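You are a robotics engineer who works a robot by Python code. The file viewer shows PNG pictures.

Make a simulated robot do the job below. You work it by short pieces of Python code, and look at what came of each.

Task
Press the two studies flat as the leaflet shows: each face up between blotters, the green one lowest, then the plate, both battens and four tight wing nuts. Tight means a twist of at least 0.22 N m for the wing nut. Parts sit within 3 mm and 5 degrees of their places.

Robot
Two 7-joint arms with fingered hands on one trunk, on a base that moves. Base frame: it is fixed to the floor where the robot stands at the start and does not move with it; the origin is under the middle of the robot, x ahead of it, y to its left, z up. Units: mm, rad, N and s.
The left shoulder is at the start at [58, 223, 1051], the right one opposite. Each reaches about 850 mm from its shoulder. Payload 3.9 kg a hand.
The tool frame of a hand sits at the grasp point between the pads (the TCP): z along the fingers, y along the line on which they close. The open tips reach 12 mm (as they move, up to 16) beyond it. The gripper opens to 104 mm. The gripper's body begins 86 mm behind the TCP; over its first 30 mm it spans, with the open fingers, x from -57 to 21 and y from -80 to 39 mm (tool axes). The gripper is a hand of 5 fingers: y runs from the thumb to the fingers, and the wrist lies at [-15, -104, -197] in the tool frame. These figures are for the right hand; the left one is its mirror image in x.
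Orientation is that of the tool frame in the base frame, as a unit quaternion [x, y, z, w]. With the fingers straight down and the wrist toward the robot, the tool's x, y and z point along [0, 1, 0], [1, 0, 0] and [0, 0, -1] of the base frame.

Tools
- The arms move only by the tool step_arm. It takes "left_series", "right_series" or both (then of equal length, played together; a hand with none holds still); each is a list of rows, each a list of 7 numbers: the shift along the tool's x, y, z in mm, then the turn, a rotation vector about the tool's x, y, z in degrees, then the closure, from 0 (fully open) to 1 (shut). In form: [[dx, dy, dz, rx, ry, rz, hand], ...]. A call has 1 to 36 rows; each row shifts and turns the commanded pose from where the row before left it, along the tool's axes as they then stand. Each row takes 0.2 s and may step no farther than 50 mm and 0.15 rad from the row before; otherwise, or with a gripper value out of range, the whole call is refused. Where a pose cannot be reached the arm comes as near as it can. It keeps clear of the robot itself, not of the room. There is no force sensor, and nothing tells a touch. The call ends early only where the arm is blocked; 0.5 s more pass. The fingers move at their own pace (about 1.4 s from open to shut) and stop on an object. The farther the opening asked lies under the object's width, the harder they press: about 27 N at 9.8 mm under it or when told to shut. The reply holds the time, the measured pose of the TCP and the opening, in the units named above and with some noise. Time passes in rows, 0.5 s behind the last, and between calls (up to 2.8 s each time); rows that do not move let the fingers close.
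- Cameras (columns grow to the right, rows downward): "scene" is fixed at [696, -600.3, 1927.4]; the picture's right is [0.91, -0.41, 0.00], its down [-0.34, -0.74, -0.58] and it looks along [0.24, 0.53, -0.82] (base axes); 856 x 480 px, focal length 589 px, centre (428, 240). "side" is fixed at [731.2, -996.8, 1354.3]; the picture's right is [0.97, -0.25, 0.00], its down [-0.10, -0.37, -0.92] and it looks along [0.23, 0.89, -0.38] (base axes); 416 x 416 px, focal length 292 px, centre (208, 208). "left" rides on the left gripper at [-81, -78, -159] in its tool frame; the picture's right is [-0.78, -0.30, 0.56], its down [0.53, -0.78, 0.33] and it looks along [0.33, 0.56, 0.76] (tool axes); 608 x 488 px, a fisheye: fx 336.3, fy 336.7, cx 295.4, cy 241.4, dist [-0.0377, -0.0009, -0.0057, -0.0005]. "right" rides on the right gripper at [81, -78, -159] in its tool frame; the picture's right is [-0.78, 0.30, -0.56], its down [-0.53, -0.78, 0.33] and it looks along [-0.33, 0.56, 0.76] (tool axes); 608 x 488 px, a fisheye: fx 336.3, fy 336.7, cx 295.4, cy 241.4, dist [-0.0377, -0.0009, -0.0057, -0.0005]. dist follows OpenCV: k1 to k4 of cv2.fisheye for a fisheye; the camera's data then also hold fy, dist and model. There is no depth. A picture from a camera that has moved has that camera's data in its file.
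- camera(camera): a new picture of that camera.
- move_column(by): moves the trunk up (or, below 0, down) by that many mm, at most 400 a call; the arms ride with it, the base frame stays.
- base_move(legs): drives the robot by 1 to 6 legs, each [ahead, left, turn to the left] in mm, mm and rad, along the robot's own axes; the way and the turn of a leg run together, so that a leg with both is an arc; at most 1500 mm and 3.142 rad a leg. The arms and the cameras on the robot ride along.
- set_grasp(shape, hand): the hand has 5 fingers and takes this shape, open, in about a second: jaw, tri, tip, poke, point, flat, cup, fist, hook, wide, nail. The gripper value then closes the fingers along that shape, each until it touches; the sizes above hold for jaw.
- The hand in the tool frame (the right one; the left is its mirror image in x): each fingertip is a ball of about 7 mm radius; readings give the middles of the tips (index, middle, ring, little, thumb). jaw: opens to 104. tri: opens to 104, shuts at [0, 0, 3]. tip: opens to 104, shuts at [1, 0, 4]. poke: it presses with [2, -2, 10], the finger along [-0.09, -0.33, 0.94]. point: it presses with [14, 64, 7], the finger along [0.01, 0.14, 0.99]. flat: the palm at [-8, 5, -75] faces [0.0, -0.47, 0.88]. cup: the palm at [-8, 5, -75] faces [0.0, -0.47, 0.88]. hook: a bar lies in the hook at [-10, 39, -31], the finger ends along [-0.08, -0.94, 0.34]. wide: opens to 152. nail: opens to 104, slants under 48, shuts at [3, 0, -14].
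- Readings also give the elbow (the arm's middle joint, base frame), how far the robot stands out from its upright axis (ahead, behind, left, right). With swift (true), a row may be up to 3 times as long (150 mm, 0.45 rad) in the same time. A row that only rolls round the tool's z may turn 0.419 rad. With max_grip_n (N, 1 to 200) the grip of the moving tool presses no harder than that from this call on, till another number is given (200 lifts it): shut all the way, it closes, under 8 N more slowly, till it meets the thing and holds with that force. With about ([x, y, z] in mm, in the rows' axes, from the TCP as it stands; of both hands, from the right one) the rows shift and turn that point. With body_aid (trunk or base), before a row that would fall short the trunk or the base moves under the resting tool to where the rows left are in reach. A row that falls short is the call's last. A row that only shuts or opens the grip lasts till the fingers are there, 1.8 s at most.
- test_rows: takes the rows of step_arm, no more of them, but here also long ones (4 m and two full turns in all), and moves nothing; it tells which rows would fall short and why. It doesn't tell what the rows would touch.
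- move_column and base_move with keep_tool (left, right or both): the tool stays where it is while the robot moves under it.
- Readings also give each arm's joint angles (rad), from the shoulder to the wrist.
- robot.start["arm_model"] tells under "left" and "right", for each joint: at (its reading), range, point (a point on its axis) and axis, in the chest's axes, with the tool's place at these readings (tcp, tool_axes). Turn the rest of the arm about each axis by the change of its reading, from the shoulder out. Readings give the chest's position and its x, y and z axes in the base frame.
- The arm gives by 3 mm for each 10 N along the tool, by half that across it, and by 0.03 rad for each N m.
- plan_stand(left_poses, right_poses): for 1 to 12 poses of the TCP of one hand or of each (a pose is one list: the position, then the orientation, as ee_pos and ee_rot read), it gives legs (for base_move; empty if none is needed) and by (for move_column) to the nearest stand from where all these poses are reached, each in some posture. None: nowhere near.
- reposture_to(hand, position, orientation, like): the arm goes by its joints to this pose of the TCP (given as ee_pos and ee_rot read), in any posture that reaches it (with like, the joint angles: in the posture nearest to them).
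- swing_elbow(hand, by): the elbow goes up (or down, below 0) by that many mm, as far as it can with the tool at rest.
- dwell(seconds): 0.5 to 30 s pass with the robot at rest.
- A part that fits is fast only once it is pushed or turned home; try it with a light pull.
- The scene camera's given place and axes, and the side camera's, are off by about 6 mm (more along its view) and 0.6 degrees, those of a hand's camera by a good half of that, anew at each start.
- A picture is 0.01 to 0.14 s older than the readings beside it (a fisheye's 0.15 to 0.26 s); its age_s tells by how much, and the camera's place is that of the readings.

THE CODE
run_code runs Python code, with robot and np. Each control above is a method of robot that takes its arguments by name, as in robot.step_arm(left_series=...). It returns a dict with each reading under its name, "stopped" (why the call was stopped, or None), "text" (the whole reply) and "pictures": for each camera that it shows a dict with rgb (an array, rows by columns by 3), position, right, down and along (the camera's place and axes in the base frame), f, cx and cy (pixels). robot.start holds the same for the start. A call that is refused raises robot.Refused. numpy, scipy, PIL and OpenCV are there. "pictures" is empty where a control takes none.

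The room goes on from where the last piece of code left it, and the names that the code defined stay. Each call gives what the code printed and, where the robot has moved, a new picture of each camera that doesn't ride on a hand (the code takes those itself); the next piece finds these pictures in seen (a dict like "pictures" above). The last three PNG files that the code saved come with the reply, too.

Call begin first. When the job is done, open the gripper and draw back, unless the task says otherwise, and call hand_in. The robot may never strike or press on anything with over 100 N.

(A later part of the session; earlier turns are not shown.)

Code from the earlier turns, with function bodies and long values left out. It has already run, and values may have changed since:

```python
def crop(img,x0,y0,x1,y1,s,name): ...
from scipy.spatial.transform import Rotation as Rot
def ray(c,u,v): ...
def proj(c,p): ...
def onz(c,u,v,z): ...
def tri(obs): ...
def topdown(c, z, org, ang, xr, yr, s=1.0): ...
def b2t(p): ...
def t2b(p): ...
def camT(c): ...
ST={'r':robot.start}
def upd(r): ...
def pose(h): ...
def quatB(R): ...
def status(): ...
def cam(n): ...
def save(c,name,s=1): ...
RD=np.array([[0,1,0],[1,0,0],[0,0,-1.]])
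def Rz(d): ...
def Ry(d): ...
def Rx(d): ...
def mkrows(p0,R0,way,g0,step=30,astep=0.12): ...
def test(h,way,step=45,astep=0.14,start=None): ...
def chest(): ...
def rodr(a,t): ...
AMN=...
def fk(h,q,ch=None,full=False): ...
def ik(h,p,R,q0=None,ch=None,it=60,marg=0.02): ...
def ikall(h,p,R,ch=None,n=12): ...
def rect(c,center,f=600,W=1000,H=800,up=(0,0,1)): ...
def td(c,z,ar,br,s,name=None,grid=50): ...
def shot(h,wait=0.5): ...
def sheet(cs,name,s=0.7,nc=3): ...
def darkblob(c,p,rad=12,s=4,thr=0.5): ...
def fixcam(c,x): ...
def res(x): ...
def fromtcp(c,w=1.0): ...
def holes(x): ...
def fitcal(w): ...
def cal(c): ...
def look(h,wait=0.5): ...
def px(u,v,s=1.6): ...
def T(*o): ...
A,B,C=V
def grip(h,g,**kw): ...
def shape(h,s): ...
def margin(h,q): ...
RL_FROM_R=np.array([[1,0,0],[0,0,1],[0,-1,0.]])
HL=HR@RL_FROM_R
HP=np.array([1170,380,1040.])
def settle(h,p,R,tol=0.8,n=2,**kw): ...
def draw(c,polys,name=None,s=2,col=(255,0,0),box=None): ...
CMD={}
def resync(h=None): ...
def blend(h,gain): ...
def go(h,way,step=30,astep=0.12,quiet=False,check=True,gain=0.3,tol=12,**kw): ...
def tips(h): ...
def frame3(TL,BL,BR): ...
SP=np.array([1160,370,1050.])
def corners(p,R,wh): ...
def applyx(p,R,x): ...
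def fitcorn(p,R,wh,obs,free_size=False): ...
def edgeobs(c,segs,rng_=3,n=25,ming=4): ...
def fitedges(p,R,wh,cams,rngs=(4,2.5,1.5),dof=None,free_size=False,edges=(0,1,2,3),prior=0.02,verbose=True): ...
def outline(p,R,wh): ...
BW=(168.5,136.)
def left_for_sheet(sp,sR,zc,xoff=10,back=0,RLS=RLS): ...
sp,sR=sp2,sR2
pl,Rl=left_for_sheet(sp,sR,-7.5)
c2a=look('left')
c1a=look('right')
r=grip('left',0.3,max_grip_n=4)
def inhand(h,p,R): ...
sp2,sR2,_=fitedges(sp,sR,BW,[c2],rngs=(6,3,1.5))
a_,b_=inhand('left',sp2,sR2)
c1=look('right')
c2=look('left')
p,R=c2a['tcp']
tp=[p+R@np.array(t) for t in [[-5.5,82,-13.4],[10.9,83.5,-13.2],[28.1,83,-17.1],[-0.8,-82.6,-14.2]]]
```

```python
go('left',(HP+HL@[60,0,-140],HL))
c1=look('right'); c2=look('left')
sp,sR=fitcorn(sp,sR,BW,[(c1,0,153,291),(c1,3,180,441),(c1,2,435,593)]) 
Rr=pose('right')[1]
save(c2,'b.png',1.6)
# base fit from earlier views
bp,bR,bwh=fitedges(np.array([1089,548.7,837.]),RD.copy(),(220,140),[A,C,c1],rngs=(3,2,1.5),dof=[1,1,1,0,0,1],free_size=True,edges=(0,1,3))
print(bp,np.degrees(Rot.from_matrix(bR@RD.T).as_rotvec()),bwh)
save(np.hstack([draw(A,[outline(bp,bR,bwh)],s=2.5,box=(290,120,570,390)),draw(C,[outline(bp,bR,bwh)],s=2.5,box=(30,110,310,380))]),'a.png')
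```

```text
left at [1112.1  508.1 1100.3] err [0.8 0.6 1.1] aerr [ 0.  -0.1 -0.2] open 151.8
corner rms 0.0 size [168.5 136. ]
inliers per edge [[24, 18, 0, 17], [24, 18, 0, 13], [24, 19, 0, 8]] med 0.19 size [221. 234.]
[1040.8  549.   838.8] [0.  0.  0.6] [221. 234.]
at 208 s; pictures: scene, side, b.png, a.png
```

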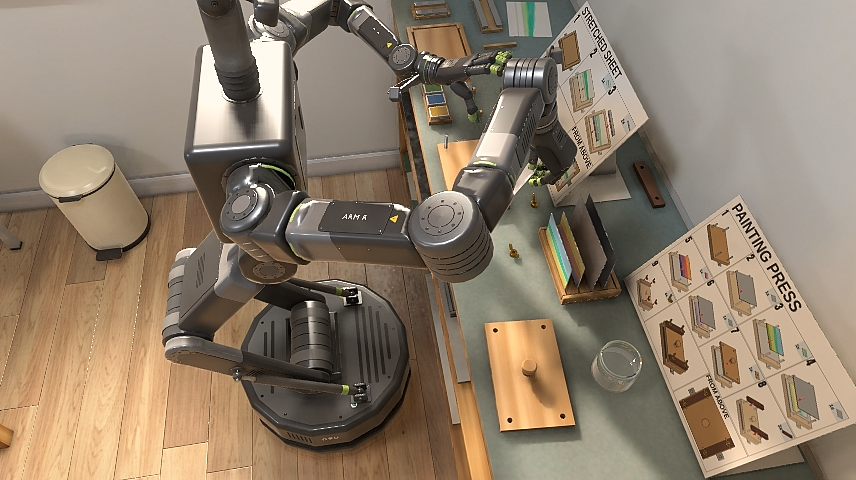

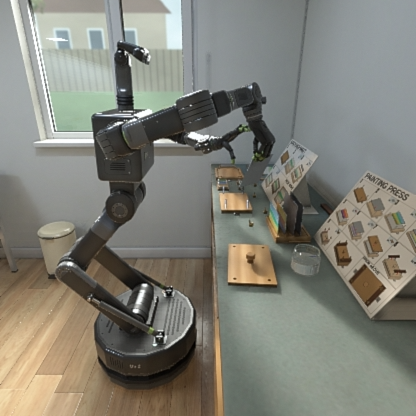

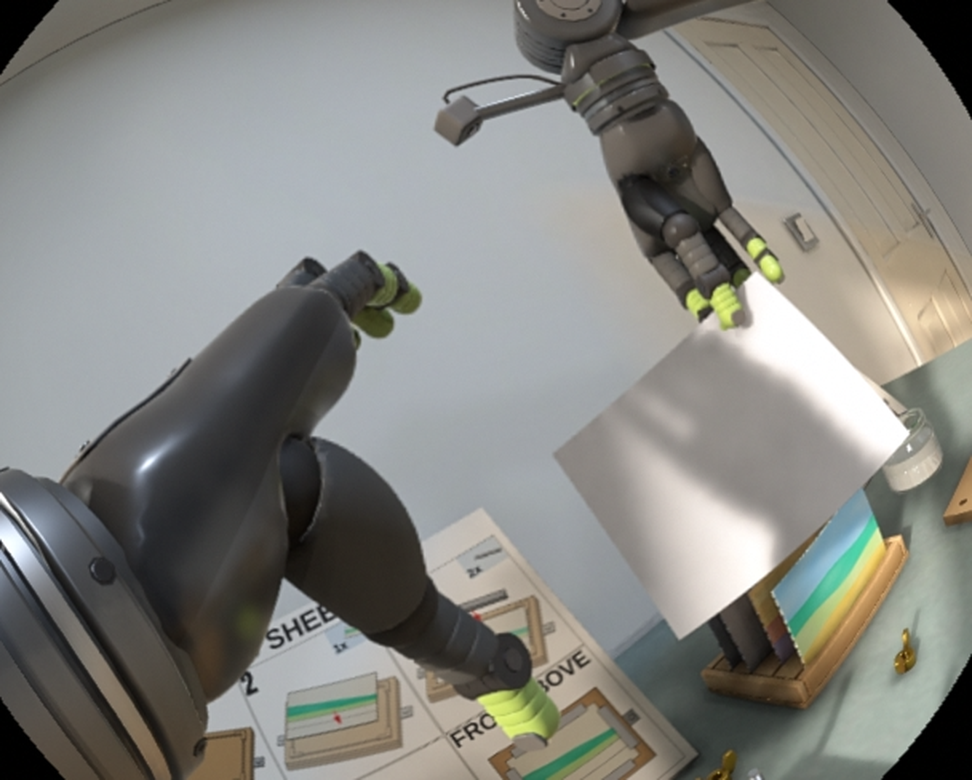

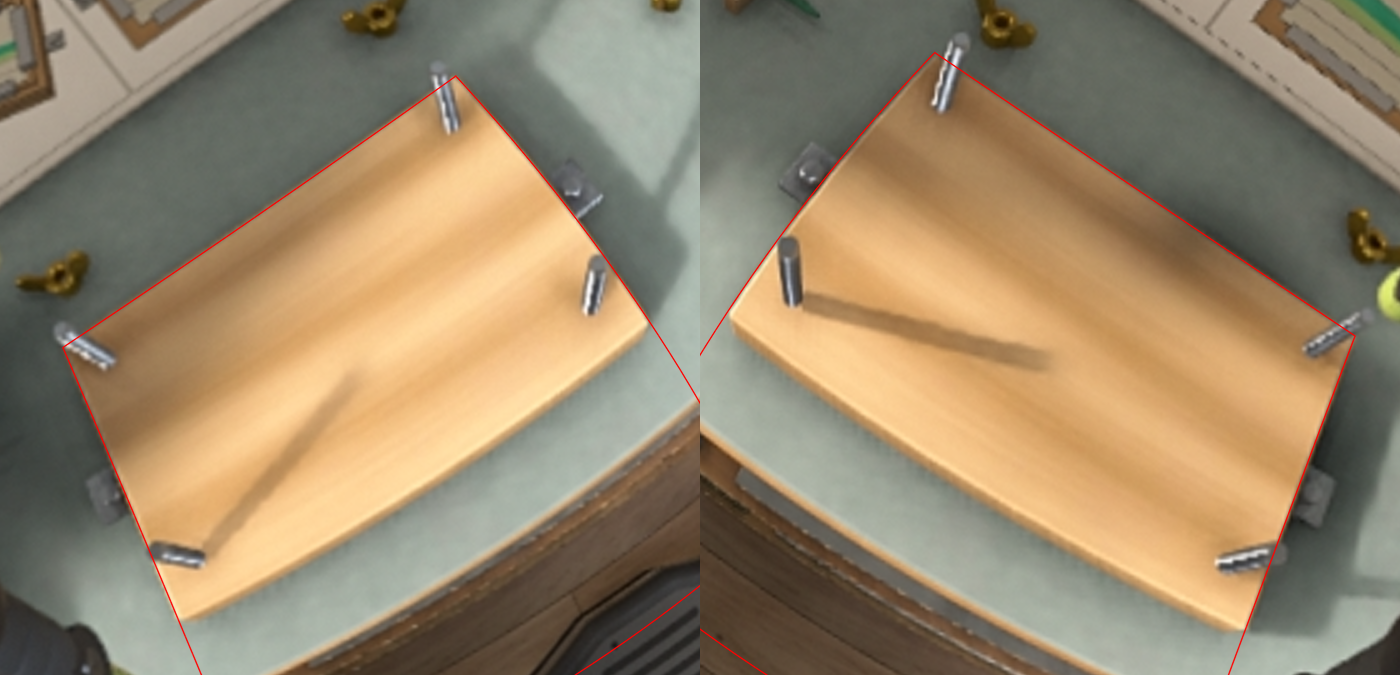

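```python
for cs in ([A,C,c1],[A],[C],[c1]):
    bp,bR,bwh=fitedges(np.array([1088.5,549,838.]),RD.copy(),(220,140),cs,rngs=(3,2,1.5),dof=[1,1,1,0,0,1])
    print(bp,np.degrees(Rot.from_matrix(bR@RD.T).as_rotvec()),bwh)
sp,sR=fitcorn(SP,HL,BW,[(c1,0,153,291),(c1,3,180,441),(c1,2,435,593),(c2,0,553,455),(c2,1,756,270),(c2,2,910,432),(c2,3,680,641)])
sp,sR,_=fitedges(sp,sR,BW,[c1,c2])
relp,relR=inhand('right',sp,sR); print(relp,np.degrees(Rot.from_matrix(relR@RL_FROM_R.T).as_rotvec()),corners(relp,relR,BW))
print('tips in sheet frame',(tips('right')-relp)@relR)
save(np.hstack([draw(c1,[outline(sp,sR,BW)],box=(50,120,400,420)),draw(c2,[outline(sp,sR,BW)],box=(258,120,608,420))]),'a.png')
```

```text
inliers per edge [[24, 25, 10, 0], [24, 24, 12, 23], [24, 25, 25, 9]] med 0.27 size [220. 140.]
[1088.2  549.1  838.9] [0.  0.  0.6] [220. 140.]
inliers per edge [[1, 25, 25, 23]] med 0.21 size [220. 140.]
[1088.5  549.7  839.9] [0.  0.  0.5] [220. 140.]
inliers per edge [[1, 24, 25, 25]] med 0.19 size [220. 140.]
[1088.8  549.1  838.8] [0.  0.  0.5] [220. 140.]
inliers per edge [[24, 24, 25, 9]] med 0.12 size [220. 140.]
[1087.9  548.9  838.4] [0.  0.  0.5] [220. 140.]
corner rms 0.67 size [168.5 136. ]
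inliers per edge [[15, 1, 24, 25], [24, 0, 22, 25]] med 0.18 size [168.5 136. ]
[38.5  0.7 68.6] [  2.5 -12.6   6.2] [[134.9  13.   20.8]
 [-28.6  -4.2 -16.2]
 [-57.9 -11.7 116.4]
 [105.6   5.5 153.4]]
tips in sheet frame [[-45.2  56.6   5.6]
 [-62.5  52.8   6.3]
 [-78.2  53.    6.3]
 [-96.6  61.3   7.4]
 [-53.4  55.4  -6.7]]
at 208 s; pictures: a.png
```

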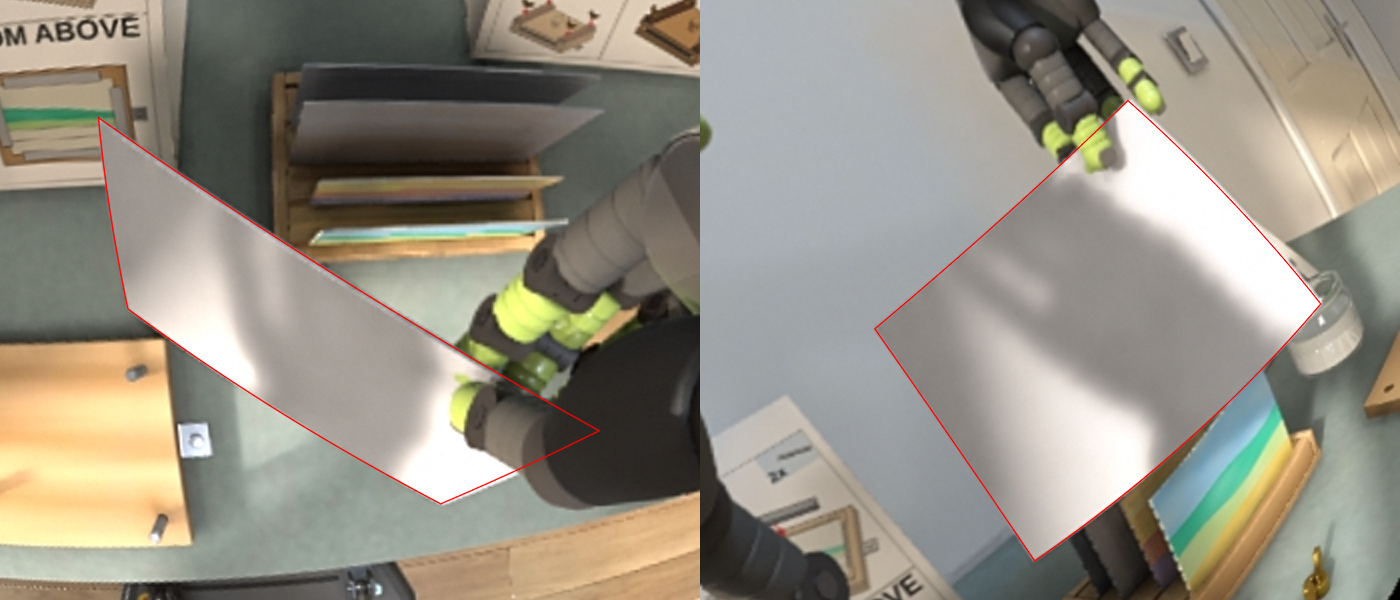

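```python
BC=np.array([1088.3,549.1,838.5]); BYAW=0.5
go('left',[([1110,600,1060],Rz(-15)@Ry(-30)@RD),([1100,620,960],RD)])
r=shape('left','poke'); print(tips('left').tolist(),r['left_opening'])
r=grip('left',0.0,max_grip_n=200); 
go('left',([1110,580,870],RD)); go('left',([1110,580,855],RD),step=5)
for z in np.arange(853,843,-1.0):
    go('left',([1110,580,z],RD),gain=0,quiet=True)
    p,R=pose('left'); print(z,p,'tip',tips('left')[0],'tip z',round((p+R@tips('left')[0])[2],1),'aerr',np.degrees(Rot.from_matrix(R@RD.T).as_rotvec()))
    if p[2]-z>2.8: break
c=look('left'); save(c,'a.png',1.6)
go('left',([1110,580,880],RD),step=10)
```

```text
left at [1100.5  619.9  958.6] err [ 0.5 -0.1 -1.4] aerr [ 0.1  0.1 -0. ] open 151.9
[[-2.2, 4.0, 4.2], [8.5, -3.0, -45.3], [25.7, -7.3, -52.2], [39.0, -9.0, -56.5], [-11.9, -0.1, -37.5]] 0.0
left at [1108.3  579.7  869.6] err [-1.7 -0.3 -0.4] aerr [ 0.1  0.1 -0. ] open 0.0
left at [1110.1  580.3  854.2] err [ 0.1  0.3 -0.8] aerr [ 0.1  0.1 -0. ] open 0.0
853.0 [1110.   580.5  852.2] tip [-2.2  2.   2.2] tip z 850.0 aerr [ 0.1  0.1 -0. ]
852.0 [1110.6  580.2  851.2] tip [-2.2  2.   2.2] tip z 849.0 aerr [ 0.1  0.1 -0. ]
851.0 [1110.6  580.2  851.2] tip [-2.2  2.   2.2] tip z 849.0 aerr [ 0.1  0.1 -0. ]
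850.0 [1110.8  580.2  851. ] tip [-2.2  2.   2.2] tip z 848.8 aerr [ 0.2  0.  -0. ]
849.0 [1112.5  579.7  850.7] tip [-1.1 -0.4  2.6] tip z 848.1 aerr [-0.  -0.3  0.1]
848.0 [1112.7  579.7  850.7] tip [-1.1 -0.4  2.6] tip z 848.1 aerr [-0.  -0.3  0.1]
847.0 [1112.8  579.8  850.6] tip [-1.1 -0.4  2.6] tip z 848.0 aerr [-0.2 -0.3  0.1]
left at [1111.8  580.7  878.2] err [ 1.8  0.7 -1.8] aerr [ 0.1 -0.1 -0. ] open 0.0
at 223 s; pictures: scene, side, a.png
```

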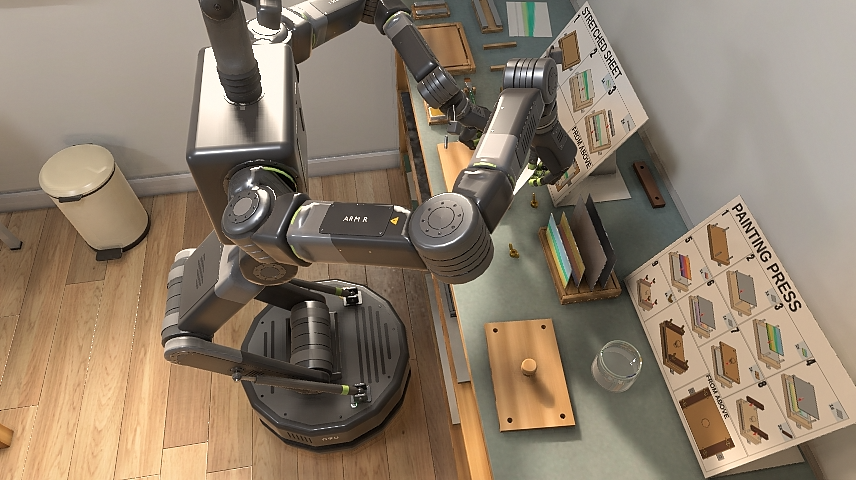

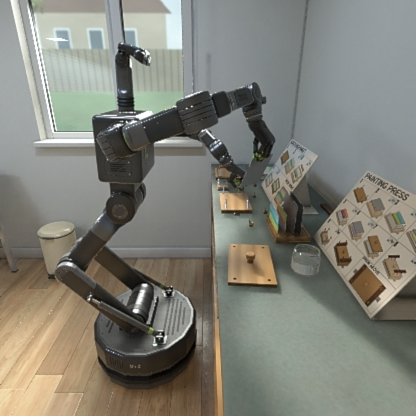

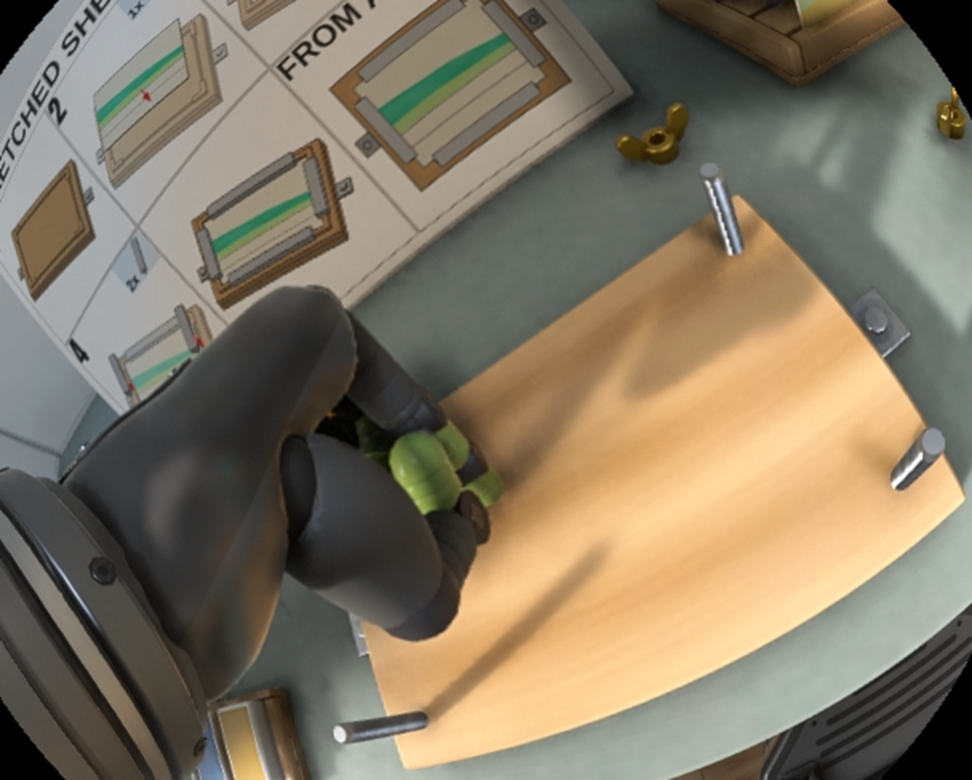

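```python
BC=np.array([1088.3,549.1,839.5])
BR_=Rz(BYAW)
go('left',[([1110,580,960],RD),([1150,720,1020],RD)])
def sheet_tilt(th,far):
    c_,s_=np.cos(np.radians(th)),np.sin(np.radians(th))
    Rs=BR_@np.array([[0,1,0],[-c_,0,s_],[s_,0,c_]]).T
    return np.array(far,float)+Rs[:,1]*68,Rs
def tool_for(sp,sR,relp,relR):
    R=sR@relR.T; return sp-R@relp,R
FAR=BC+BR_@[68,0,0]
w=[tool_for(*sheet_tilt(th,FAR+[0,dy,dz]),relp,relR) for th,dy,dz in [(80,-110,110),(55,-30,80),(40,0,70),(25,0,60)]]
for x in w: print(x[0],np.round(ik('right',*x)[0],2).tolist())
test('right',w+[tool_for(*sheet_tilt(20,FAR),relp,relR)],step=100,astep=0.3,start=CMD['right'])
```

```text
left at [1149.   719.8 1019.1] err [-1.  -0.2 -0.9] aerr [ 0.  0. -0.] open 0.0
[1136.2  387.  1074.4] [1.92, 0.61, -1.72, 2.04, -2.18, 1.14, -1.58]
[1085.4  466.6 1024. ] [1.98, 0.17, -2.11, 2.23, -2.84, 1.53, -0.85]
[1060.8  496.3  992. ] [2.09, -0.35, -2.45, 2.16, -2.79, 1.82, -0.35]
[1042.7  496.2  954.3] [1.93, -0.38, -2.55, 2.11, -2.84, 1.99, -0.35]
right hand would fall short: row 7, 8 (row 7: the arm would meet the robot's body; short by 29.0 mm and 0.175 rad; another posture of the arm reaches the last pose; with body_aid the robot looks for a place from which the rows are in reach)
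right fingertips at the last pose, as now bent (base frame): [[1137.0, 214.0, 887.0], [1136.0, 197.0, 887.0], [1132.0, 181.0, 887.0], [1120.0, 165.0, 891.0], [1132.0, 208.0, 875.0]]
at 225 s; pictures: scene, side
```

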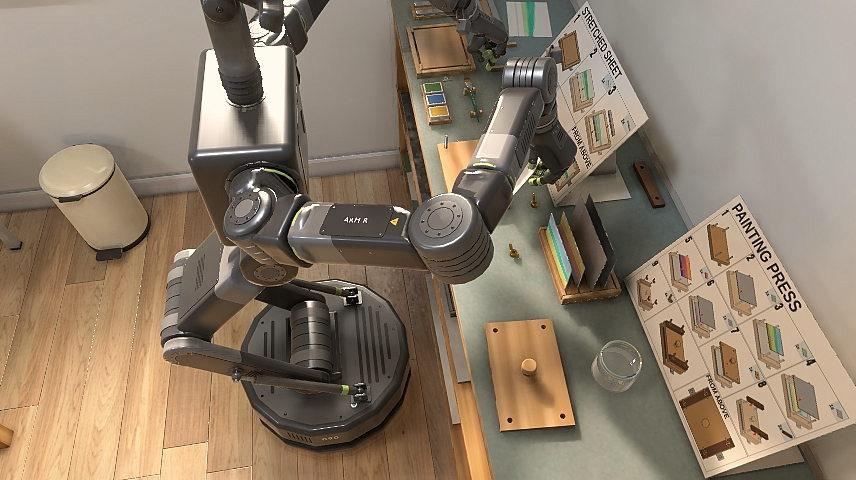

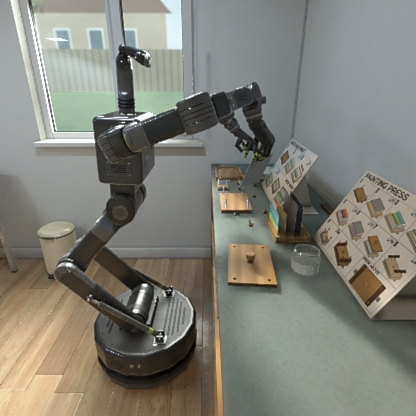

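```python
def chest_at(a,b,z,hd=0):
    t=(z-1057)/122.7
    x=20.4-38.6*t; pit=9.7-7.6*t
    return np.array([a,b,0])+Rz(hd)@np.array([x,0,z]),Rz(hd)@Ry(pit)
def ikopt(h,p,R,ch=None,q0=None,elb=None,n=25):
    m=AMN[h]; ch=ch if ch is not None else chest()
    q,e,a=ik(h,p,R,q0,ch)
    if e>1 or a>.5: return None
    mid=m['rg'].mean(1);hf=(m['rg'][:,1]-m['rg'][:,0])/2
    for i in range(n):
        pp,RR,pts,axs=fk(h,q,ch,True); J=np.vstack([np.cross(axs,pp-pts).T/200,axs.T])
        nv=np.linalg.svd(J)[2][-1]; g=-((q-mid)/hf)**5/hf; st=np.clip(g@nv*2,-.12,.12)
        q2,e,a=ik(h,p,R,q+st*nv,ch,it=8)
        if e>1 or a>.5 or abs(st)<0.005: break
        q=q2
    return q
fin=tool_for(*sheet_tilt(20,FAR),relp,relR)
q_r=np.array(ST['r']['right_joint angles'])
for a in (450,520,590):
  for b in (500,600):
    for z in (1000,1080,1180):
        ch=chest_at(a,b,z)
        q=ikopt('right',*fin,ch=ch,q0=[1.0,0.5,-1.3,2.0,-2.0,1.0,-1.5]); ql=ikopt('left',np.array([1146,540,855]),Ry(-10)@RD,ch=ch)
        if q is None or ql is None: print(a,b,z,'none',q is None,ql is None); continue
        pts=fk('right',q,ch,True)[2]
        print(a,b,z,np.round(q,2).tolist(),round(margin('right',q),2),'elb',pts[3],'wr',pts[5],'L',round(margin('left',ql),2))
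```

```text
450 500 1000 none True False
450 500 1080 none True False
450 500 1180 none True False
450 600 1000 none True False
450 600 1080 none True False
450 600 1180 none True False
520 500 1000 none True False
520 500 1080 none True False
520 500 1180 none True False
520 600 1000 none True False
520 600 1080 none True False
520 600 1180 none True False
590 500 1000 none True False
590 500 1080 none True False
590 500 1180 none True False
590 600 1000 none True False
590 600 1080 none True False
590 600 1180 none True False
at 225 s; pictures: none, as the robot has not moved
```

```python
def iks(h,p,R,ch=None,n=10):
    out=[]
    for q in ikall(h,p,R,ch,n):
        q=ikopt(h,p,R,ch,q)
        if q is not None and all(np.abs(q-o).max()>0.6 for o in out): out.append(q)
    return out
for a,b,z in [(450,600,1000),(450,600,1100),(520,600,1000),(520,600,1100),(520,700,1050),(450,700,1050),(635,420,1184),(590,700,1100)]:
    ch=chest_at(a,b,z); print(a,b,z)
    for q in iks('right',*fin,ch=ch):
        pts=fk('right',q,ch,True)[2]
        print('   ',np.round(q,2).tolist(),round(margin('right',q),2),'elb',pts[3],'wr',pts[5])
```

```text
450 600 1000
    [-1.13, 2.5, 0.77, 2.13, -0.71, -1.53, 2.27] 0.02 elb [ 792.9  191.7 1034. ] wr [829.6 425.8 845.1]
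    [0.33, -0.24, -0.02, 2.13, -2.48, 0.47, 2.35] 0.16 elb [578.7 455.6 677.5] wr [829.6 425.9 845. ]
450 600 1100
    [0.2, -0.01, -0.15, 1.81, 1.79, -0.11, -1.79] 0.39 elb [538.9 383.  770.6] wr [829.6 425.8 845. ]
    [0.5, 0.56, -0.81, 1.81, -1.4, -0.59, 1.91] 0.7 elb [612.4 214.5 836. ] wr [829.6 425.8 845. ]
520 600 1000
    [0.7, 0.8, -0.96, 2.35, -0.94, -0.92, 1.48] 0.16 elb [713.6 152.7 783.3] wr [829.6 425.8 845. ]
    [0.74, 0.82, -1.01, 2.35, 2.19, 0.95, -1.63] 0.16 elb [720.2 148.  792.4] wr [829.6 425.8 845. ]
520 600 1100
    [-0.0, 0.07, -0.21, 2.03, -1.01, 0.03, 1.03] 0.47 elb [544.  359.2 768.6] wr [829.6 425.8 845.1]
    [0.17, 0.48, -0.58, 2.03, -1.49, -0.45, 1.76] 0.49 elb [596.7 236.9 800.7] wr [829.6 425.8 845. ]
    [-0.01, 0.02, -0.18, 2.03, 1.74, -0.08, -1.75] 0.42 elb [540.8 375.  768.4] wr [829.6 425.8 845.3]
    [0.37, 0.67, -0.87, 2.03, 1.75, 0.72, -1.31] 0.49 elb [643.3 186.8 840.1] wr [829.6 425.8 845. ]
520 700 1050
    [0.02, 0.28, 0.02, 2.2, 0.98, -0.14, -0.66] 0.32 elb [552.2 385.1 729.8] wr [829.6 425.8 845. ]
    [0.62, 1.14, -1.05, 2.2, -1.27, -0.89, 2.09] 0.32 elb [655.3 186.6 910.5] wr [829.6 425.8 845. ]
450 700 1050
    [0.44, 0.82, -0.57, 1.98, 1.87, 0.47, -1.17] 0.53 elb [586.7 245.9 823.6] wr [829.6 425.9 845. ]
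    [0.25, 0.11, 0.09, 1.98, -1.89, 0.32, 2.1] 0.51 elb [553.6 440.  720.5] wr [829.5 425.9 845.2]
    [-1.13, 2.41, 0.45, 1.98, -0.89, -1.53, 2.59] 0.02 elb [ 756.4  265.5 1091.7] wr [829.6 425.8 845.1]
    [0.81, 1.02, -1.1, 1.98, -1.23, -0.78, 2.15] 0.53 elb [627.8 206.4 900.1] wr [829.6 425.8 845. ]
    [0.27, 0.49, -0.21, 1.98, -0.92, -0.12, 1.38] 0.53 elb [557.6 325.5 756.4] wr [829.6 425.8 845. ]
    [0.25, 0.34, -0.09, 1.98, 0.7, -0.09, -0.34] 0.53 elb [552.3 368.2 736.9] wr [829.5 425.8 845. ]
635 420 1184
    [-0.37, -0.35, -0.42, 1.71, 2.84, -0.45, 2.93] 0.02 elb [551.  317.6 895.6] wr [829.6 425.9 845. ]
    [0.26, 0.23, -1.27, 1.71, -1.69, -1.04, 1.77] 0.63 elb [732.  139.9 869.6] wr [829.6 425.8 845. ]
    [0.17, 0.2, -1.16, 1.71, 1.36, 0.94, -1.35] 0.6 elb [704.9 150.1 862.4] wr [829.6 425.8 845. ]
590 700 1100
    [-0.26, 0.45, -0.08, 2.2, 0.72, 0.18, -0.38] 0.31 elb [541.6 336.6 814. ] wr [829.6 425.8 845. ]
    [0.45, 1.17, -1.18, 2.2, -1.49, -1.06, 2.18] 0.31 elb [688.6 183.2 959.6] wr [829.6 425.8 845. ]
    [-0.25, 0.06, 0.15, 2.2, 1.94, -0.34, -1.75] 0.31 elb [534.  454.1 784.1] wr [829.6 425.9 845. ]
at 225 s; pictures: none, as the robot has not moved
```

```python
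def path_ik(h,way,ch=None,q0=None,start=None,n=6):
    p,R=start if start is not None else CMD[h]; q=np.array(q0 if q0 is not None else ST['r'][h+'_joint angles'])
    for p1,R1 in way:
        rv=Rot.from_matrix(R.T@R1).as_rotvec()
        for t in np.linspace(0,1,n+1)[1:]:
            q2=ikopt(h,p+(np.array(p1)-p)*t,R@Rot.from_rotvec(rv*t).as_matrix(),ch,q,n=4)
            if q2 is None: print('  fail at',t,p1,np.round(q,2).tolist()); return None
            q=q2
        p,R=np.array(p1,float),R1; pts=fk(h,q,ch,True)[2]
        print('  ',p,np.round(q,2).tolist(),'m',round(margin(h,q),2),'elb',pts[3],'wr',pts[5])
    return q
SB=np.array([[0,0,1],[0,-1,0],[1,0,0.]]).T   # u up, v to the right, n' ahead
RLP=np.array([[-1,0,0],[0,0,1],[0,1,0.]]).T  # left tool axes in the sheet frame (x=-u,y=n',z=v)
for name,SBx in [('flat',SB),('back25',Ry(25)@SB),('fwd25',Ry(-25)@SB)]:
    sc=np.array([1130,400,1050.]); print(name)
    path_ik('right',[tool_for(sc,SBx,relp,relR)])
    Rl=SBx@RLP; pl=sc+SBx@[0,-60,0]
    path_ik('left',[(pl-Rl[:,2]*70,Rl),(pl,Rl)])
    test('right',tool_for(sc,SBx,relp,relR)); test('left',[(pl-Rl[:,2]*70,Rl),(pl,Rl)])
```

```text
flat
   [1131.5  341.5  997.5] [0.95, 0.9, -1.47, 1.73, -2.03, -0.58, -1.54] m 0.78 elb [ 831.4  -49.2 1039.4] wr [1023.1  158.   929. ]
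   [1130.  530. 1050.] [0.48, 0.87, -0.53, 1.91, 1.96, -0.38, 0.63] m 0.61 elb [772.8 885.3 980.6] wr [1025.6  727.2 1035.1]
   [1130.  460. 1050.] [0.5, 0.65, -0.54, 1.94, 1.4, -0.43, 1.05] m 0.57 elb [796.7 831.5 939.7] wr [1025.6  657.3 1035. ]
every row is in reach
right fingertips at the last pose, as now bent (base frame): [[1185.0, 36.0, 1004.0], [1186.0, 39.0, 987.0], [1186.0, 39.0, 970.0], [1185.0, 30.0, 952.0], [1173.0, 40.0, 996.0]]
every row is in reach
left fingertips at the last pose, as now bent (base frame): [[1211.0, 147.0, 1054.0], [1221.0, 196.0, 1042.0], [1219.0, 205.0, 1026.0], [1220.0, 212.0, 1014.0], [1218.0, 190.0, 1058.0]]
back25
   [1109.1  341.5 1001.8] [0.52, 0.92, -0.85, 2.0, -2.07, 0.07, -1.31] m 0.51 elb [766.6 -55.1 991.1] wr [982.  158.1 985.5]
   [1130.  530. 1050.] [0.89, 1.08, -0.97, 1.95, 1.82, -0.38, 1.34] m 0.57 elb [ 797.7  922.6 1067.4] wr [1029.   727.3 1080.6]
   [1130.  460. 1050.] [0.81, 0.85, -0.86, 1.98, 1.28, -0.5, 1.78] m 0.53 elb [ 831.   877.9 1017.6] wr [1029.   657.3 1080.6]
every row is in reach
right fingertips at the last pose, as now bent (base frame): [[1166.0, 41.0, 1005.0], [1161.0, 46.0, 990.0], [1154.0, 47.0, 975.0], [1145.0, 41.0, 958.0], [1152.0, 45.0, 1004.0]]
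every row is in reach
left fingertips at the last pose, as now bent (base frame): [[1212.0, 146.0, 1054.0], [1217.0, 197.0, 1044.0], [1209.0, 207.0, 1031.0], [1206.0, 215.0, 1021.0], [1221.0, 189.0, 1059.0]]
fwd25
   [1153.5  341.5 1003. ] [1.09, 0.73, -1.66, 1.39, -2.17, -1.02, -1.63] m 0.69 elb [ 879.3   -9.5 1042.9] wr [1084.2  158.   895.2]
   [1130.  530. 1050.] [0.31, 0.45, -0.13, 1.78, 2.02, -0.71, -0.05] m 0.74 elb [761.1 783.  892.1] wr [1041.7  727.2  992.3]
   [1130.  460. 1050.] [0.33, 0.27, -0.19, 1.81, 1.75, -0.68, 0.07] m 0.67 elb [771.4 726.  873.8] wr [1041.7  657.3  992.3]
every row is in reach
right fingertips at the last pose, as now bent (base frame): [[1203.0, 31.0, 1010.0], [1211.0, 32.0, 996.0], [1218.0, 30.0, 981.0], [1224.0, 20.0, 965.0], [1195.0, 34.0, 999.0]]
every row is in reach
left fingertips at the last pose, as now bent (base frame): [[1210.0, 147.0, 1054.0], [1225.0, 195.0, 1041.0], [1230.0, 202.0, 1025.0], [1236.0, 207.0, 1014.0], [1216.0, 191.0, 1056.0]]
at 225 s; pictures: scene, side
```

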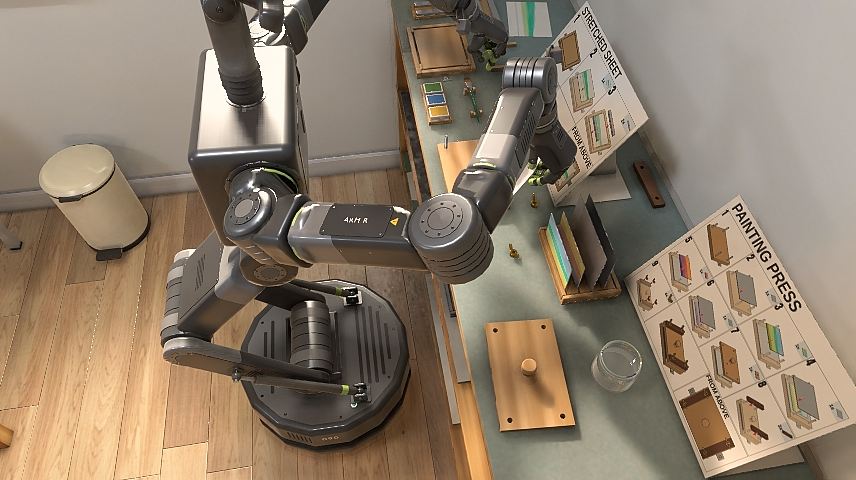

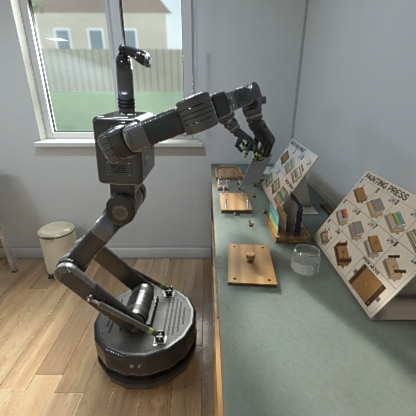

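```python
SB1=Ry(20)@SB; SC1=np.array([1130,400,1070.])
Rl=SB1@RLP; pl=SC1+SB1@[0,-60,0]
shape('left','jaw'); grip('left',0.7)
go('right',tool_for(SC1,SB1,relp,relR),step=15,astep=0.06)
go('left',(pl-Rl[:,2]*70,Rl))
c1=look('right'); c2=look('left')
p,R=pose('right'); sp,sR=p+R@relp,R@relR
sp2,sR2,_=fitedges(sp,sR,BW,[c1,c2],rngs=(8,4,2,1.5)); print(sR.T@(sp2-sp),np.degrees(Rot.from_matrix(sR.T@sR2).as_rotvec()))
draw(c1,[outline(sp2,sR2,BW)],'a.png',s=1.6);draw(c2,[outline(sp2,sR2,BW)],'b.png',s=1.6)
status()
```

```text
right at [1112.1  341.  1019.7] err [-1.4 -0.4 -0.5] aerr [0.4 0.1 0. ] open 0.0
left at [1129.4  528.3 1068.6] err [-0.6 -1.7 -1.4] aerr [-0.  0. -0.] open 31.1
inliers per edge [[23, 16, 24, 25], [23, 9, 3, 25]] med 0.12 size [168.5 136. ]
[ 0.3 -0.1  0.9] [-1.3 -0.5  0.4]
t 239.6 robotT [635.7 420.3] hd -0.004 chest [ 619.9  419.6 1179.7] pitch 2.1 travel [-295.0, 96.0]
left [1129.7  528.2 1068.6] y [0.94, -0.0, -0.343] z [-0.0, -1.0, 0.001] open 31.1 jaw q [1.17, 1.14, -1.32, 1.96, 2.12, -0.2, 1.06] elb [ 804.7  927.8 1117.2]
right [1112.   340.8 1019.9] y [0.968, -0.053, -0.246] z [0.104, 0.974, 0.202] open 0.0 jaw q [0.56, 0.92, -0.89, 1.98, -2.59, -0.01, -0.83] elb [ 772.1  -56.5 1004. ]
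at 240 s; pictures: scene, side, a.png, b.png
```

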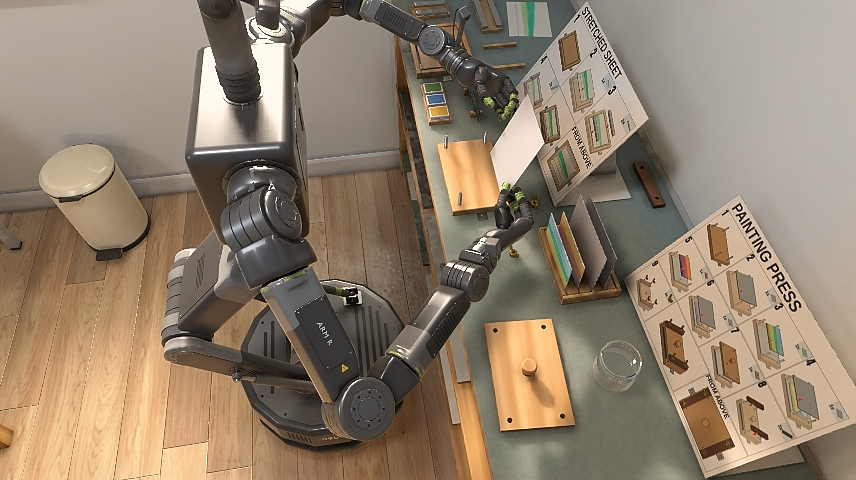

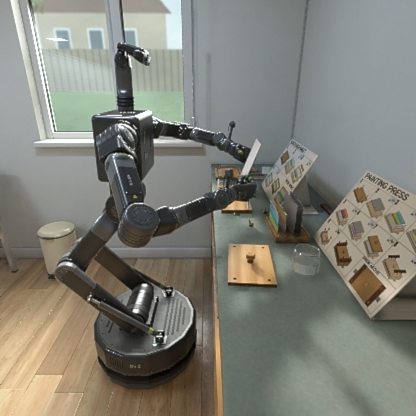

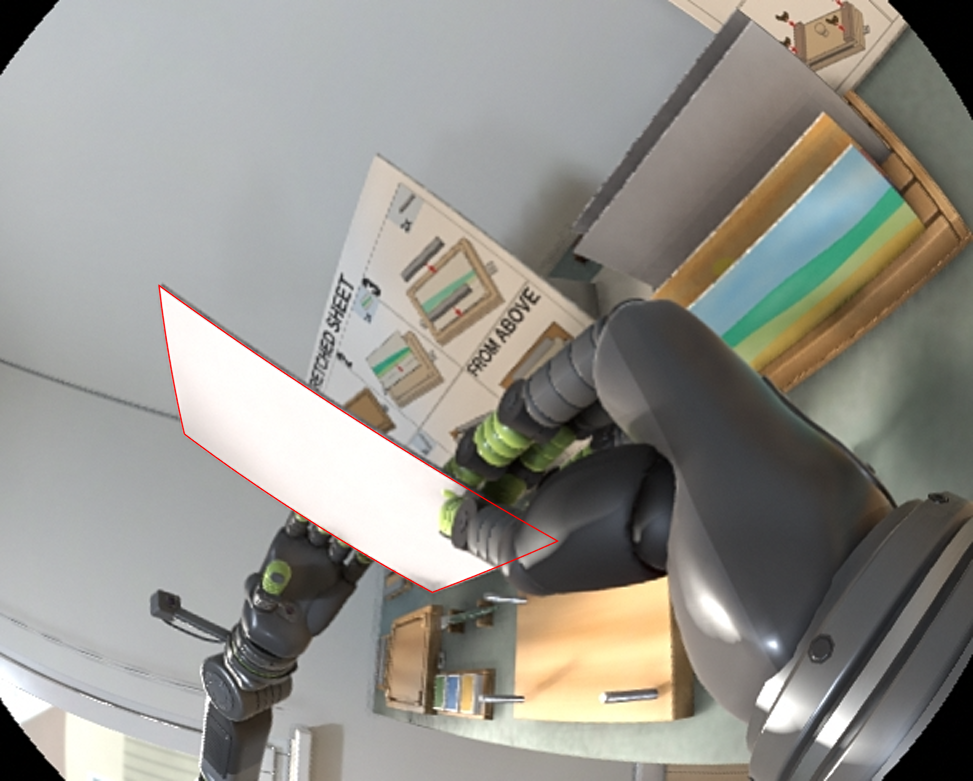

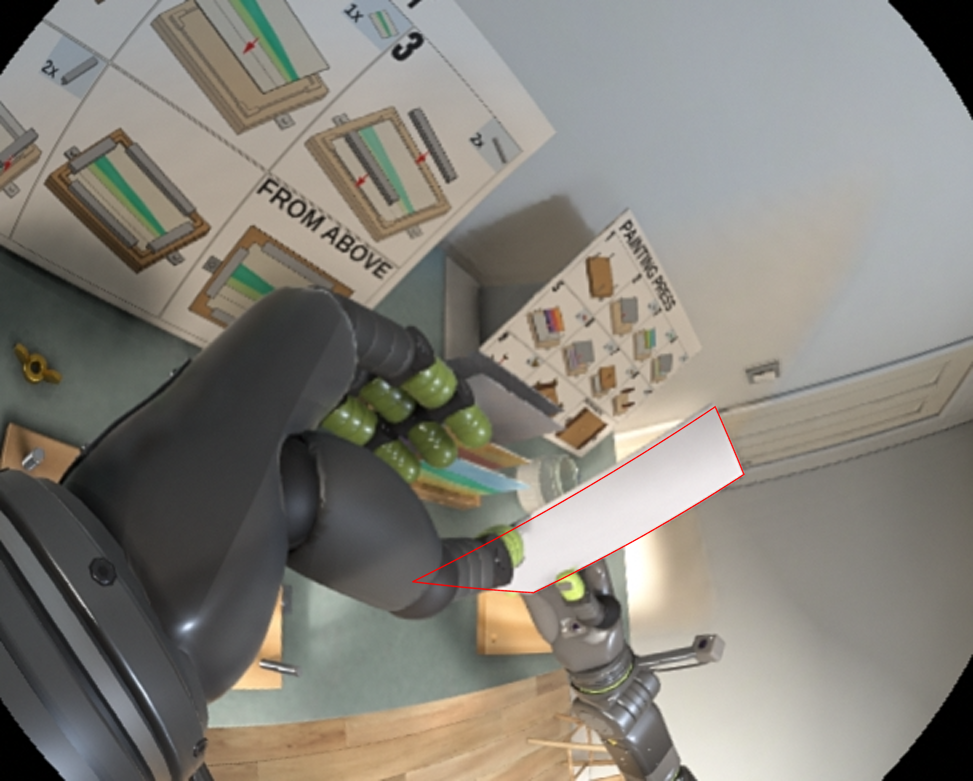

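```python
sp,sR=sp2,sR2
Rl=sR@RLP@Rz(5); pl=sp+sR@[2,-60,1]-Rl@[0,-1.5,0]
go('left',[(pl-Rl[:,2]*30,Rl),(pl,Rl)],step=10)
r=grip('left',1.0,max_grip_n=14); print(r['left_opening'],tips('left').tolist())
c1=look('right'); c2=look('left')
sp2,sR2,_=fitedges(sp,sR,BW,[c1,c2],rngs=(8,4,2,1.5)); print(sR.T@(sp2-sp),np.degrees(Rot.from_matrix(sR.T@sR2).as_rotvec()))
save(np.hstack([draw(c1,[outline(sp2,sR2,BW)],box=(50,120,400,420)),draw(c2,[outline(sp2,sR2,BW)],box=(200,150,550,450))]),'a.png')
# relabel so that the pinched edge is the 'top'
FL=np.diag([-1,-1,1.])
lp,lR=inhand('left',sp2,sR2@FL); print(lp,np.degrees(Rot.from_matrix(lR@RL_FROM_R.T).as_rotvec()),(tips('left')-lp)@lR)
w=[tool_for(*sheet_tilt(th,FAR+[0,dy,dz]),lp,lR) for th,dy,dz in [(70,0,110),(45,0,80),(25,0,60),(20,0,0),(10,0,0)]]
path_ik('left',w)
test('left',w,step=100,astep=0.3,start=CMD['left'])
```

```text
left at [1134.9  457.4 1071.7] err [ 0.9 -1.6  0.3] aerr [-0.  -0.2 -0.1] open 31.1
0.0 [[-6.4, 6.0, 3.1], [11.1, 4.8, 4.1], [26.7, 2.2, 1.0], [42.3, 3.2, -11.5], [-0.5, -6.3, 2.2]]
inliers per edge [[22, 20, 22, 16], [21, 23, 1, 24]] med 0.21 size [168.5 136. ]
[ 0.5 -1.   2.4] [ 1.3 -3.7  0.8]
[ 1.6 -1.6 57.8] [-1.4  0.8 -9.1] [[-6.7 55.3  8. ]
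 [ 9.  53.4  9.2]
 [25.6 56.   8.6]
 [40.6 70.  13.5]
 [ 0.2 54.8 -2.9]]
  fail at 0.5 [1115.9  548.2 1068.6] [2.32, 0.76, -2.55, 2.05, 2.61, 0.17, 0.6]
left hand would fall short: row 3, 4, 5, 6, 7, 8, 9, 10, 11 (row 3: joint 3, 5 at its end (1 is at the shoulder); short by 11.0 mm and 0.192 rad; another posture of the arm reaches the last pose; with body_aid the robot looks for a place from which the rows are in reach)
left fingertips at the last pose, as now bent (base frame): [[1142.0, 253.0, 869.0], [1147.0, 268.0, 870.0], [1149.0, 285.0, 870.0], [1140.0, 303.0, 877.0], [1142.0, 260.0, 858.0]]
at 245 s; pictures: scene, side, a.png
```

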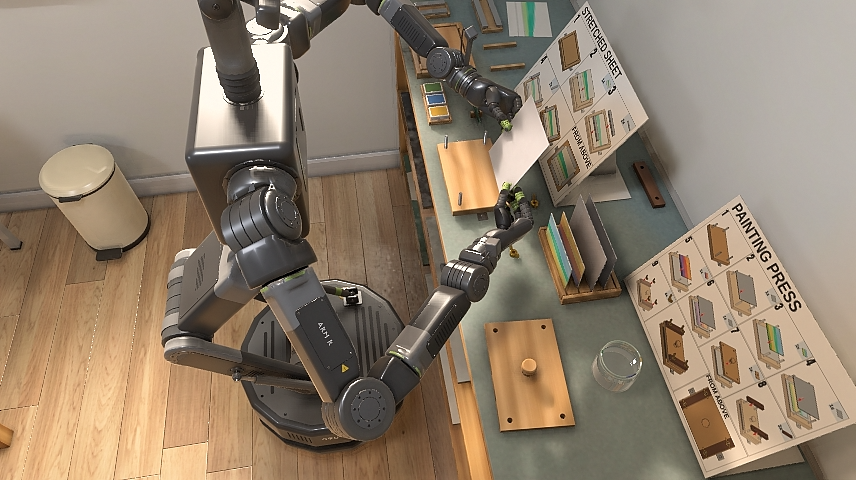

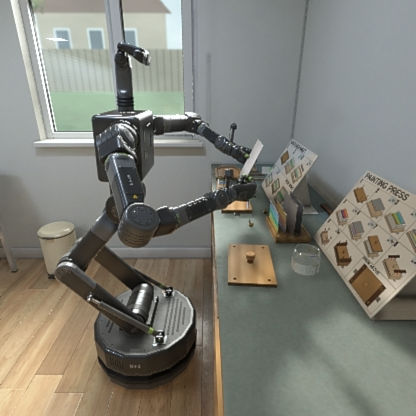

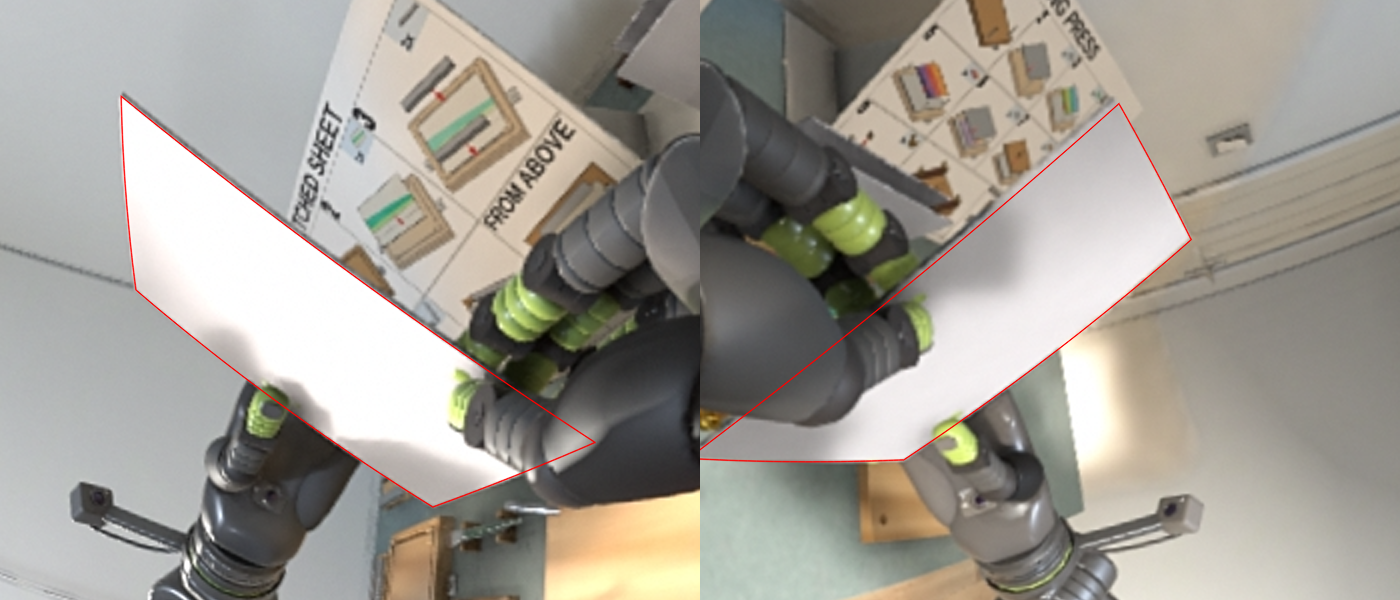

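```python
grip('right',0.75)
p,R=CMD['right']; go('right',(p+R@[0,0,-60],R),step=15)
go('right',([1090,230,1030],RD))
c2=look('left')
sp,sR=sp2,sR2@FL
sp2,sR2,_=fitedges(sp,sR,BW,[c2],rngs=(8,4,2,1.5)); print(sR.T@(sp2-sp),np.degrees(Rot.from_matrix(sR.T@sR2).as_rotvec()))
lp,lR=inhand('left',sp2,sR2); print(lp,np.degrees(Rot.from_matrix(lR@RL_FROM_R.T).as_rotvec()),(tips('left')-lp)@lR)
draw(c2,[outline(sp2,sR2,BW)],'a.png',s=1.6)
w=[tool_for(*sheet_tilt(th,FAR+[0,dy,dz]),lp,lR) for th,dy,dz in [(70,0,110),(45,0,80),(25,0,60),(20,0,0),(10,0,0)]]
w0=[(np.array([1150,540,1080.]),RD)]
path_ik('left',w0+w)
test('left',w0+w,step=100,astep=0.3,start=CMD['left'])
status()
```

```text
right at [1107.5  281.3 1007.5] err [ 0.7 -1.6 -0.7] aerr [0.3 0.1 0.1] open 26.7
right at [1090.7  230.5 1031.5] err [0.7 0.5 1.5] aerr [-0.3 -0.2  0.2] open 26.7
inliers per edge [[16, 23, 24, 2]] med 0.1 size [168.5 136. ]
[  0.6 -13.1   4.7] [3.2 5.3 1.8]
[ 2.2  4.6 72.1] [  1.8   2.3 -14.3] [[ -5.6  68.3  -2.1]
 [ 11.8  67.5  -1. ]
 [ 29.2  71.1  -1.4]
 [ 43.1  83.5   6.9]
 [  3.1  68.3 -12. ]]
   [1150.  540. 1080.] [1.92, 0.67, -1.66, 1.87, 1.23, -1.38, 1.25] m 0.63 elb [ 917.8  829.3 1261.6] wr [1045.6  555.  1277.2]
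   [1102.   551.3 1078.6] [1.69, 0.93, -1.48, 2.33, 0.74, -1.31, 1.25] m 0.18 elb [ 872.8  893.  1197.9] wr [ 939.3  598.6 1224.7]
  fail at 0.5 [1052.5  550.9 1013.6] [1.5, 0.95, -1.46, 2.47, 0.41, -1.37, 1.32]
left hand would fall short: row 9, 10, 11, 12, 13, 14 (row 9: joint 4 at its end (1 is at the shoulder); short by 4.0 mm and 0.017 rad; another posture of the arm reaches the last pose; with body_aid the robot looks for a place from which the rows are in reach)
left fingertips at the last pose, as now bent (base frame): [[1128.0, 258.0, 862.0], [1133.0, 275.0, 862.0], [1134.0, 292.0, 863.0], [1127.0, 309.0, 872.0], [1128.0, 267.0, 851.0]]
t 253.9 robotT [635.7 420.3] hd -0.004 chest [ 620.5  421.2 1180.4] pitch 2.1 travel [-295.0, 96.0]
left [1134.1  459.1 1070.6] y [0.964, -0.026, -0.264] z [-0.028, -1.0, -0.004] open 0.0 jaw q [1.56, 0.96, -1.82, 1.96, 2.03, 0.1, 1.2] elb [ 866.6  899.1 1163.2]
right [1090.9  230.7 1031.6] y [1.0, 0.004, 0.004] z [0.004, -0.005, -1.0] open 26.7 jaw q [2.25, 0.86, -2.16, 2.17, -1.93, 1.09, -1.75] elb [ 844.3  -42.2 1306.3]
at 254 s; pictures: scene, side, a.png
```

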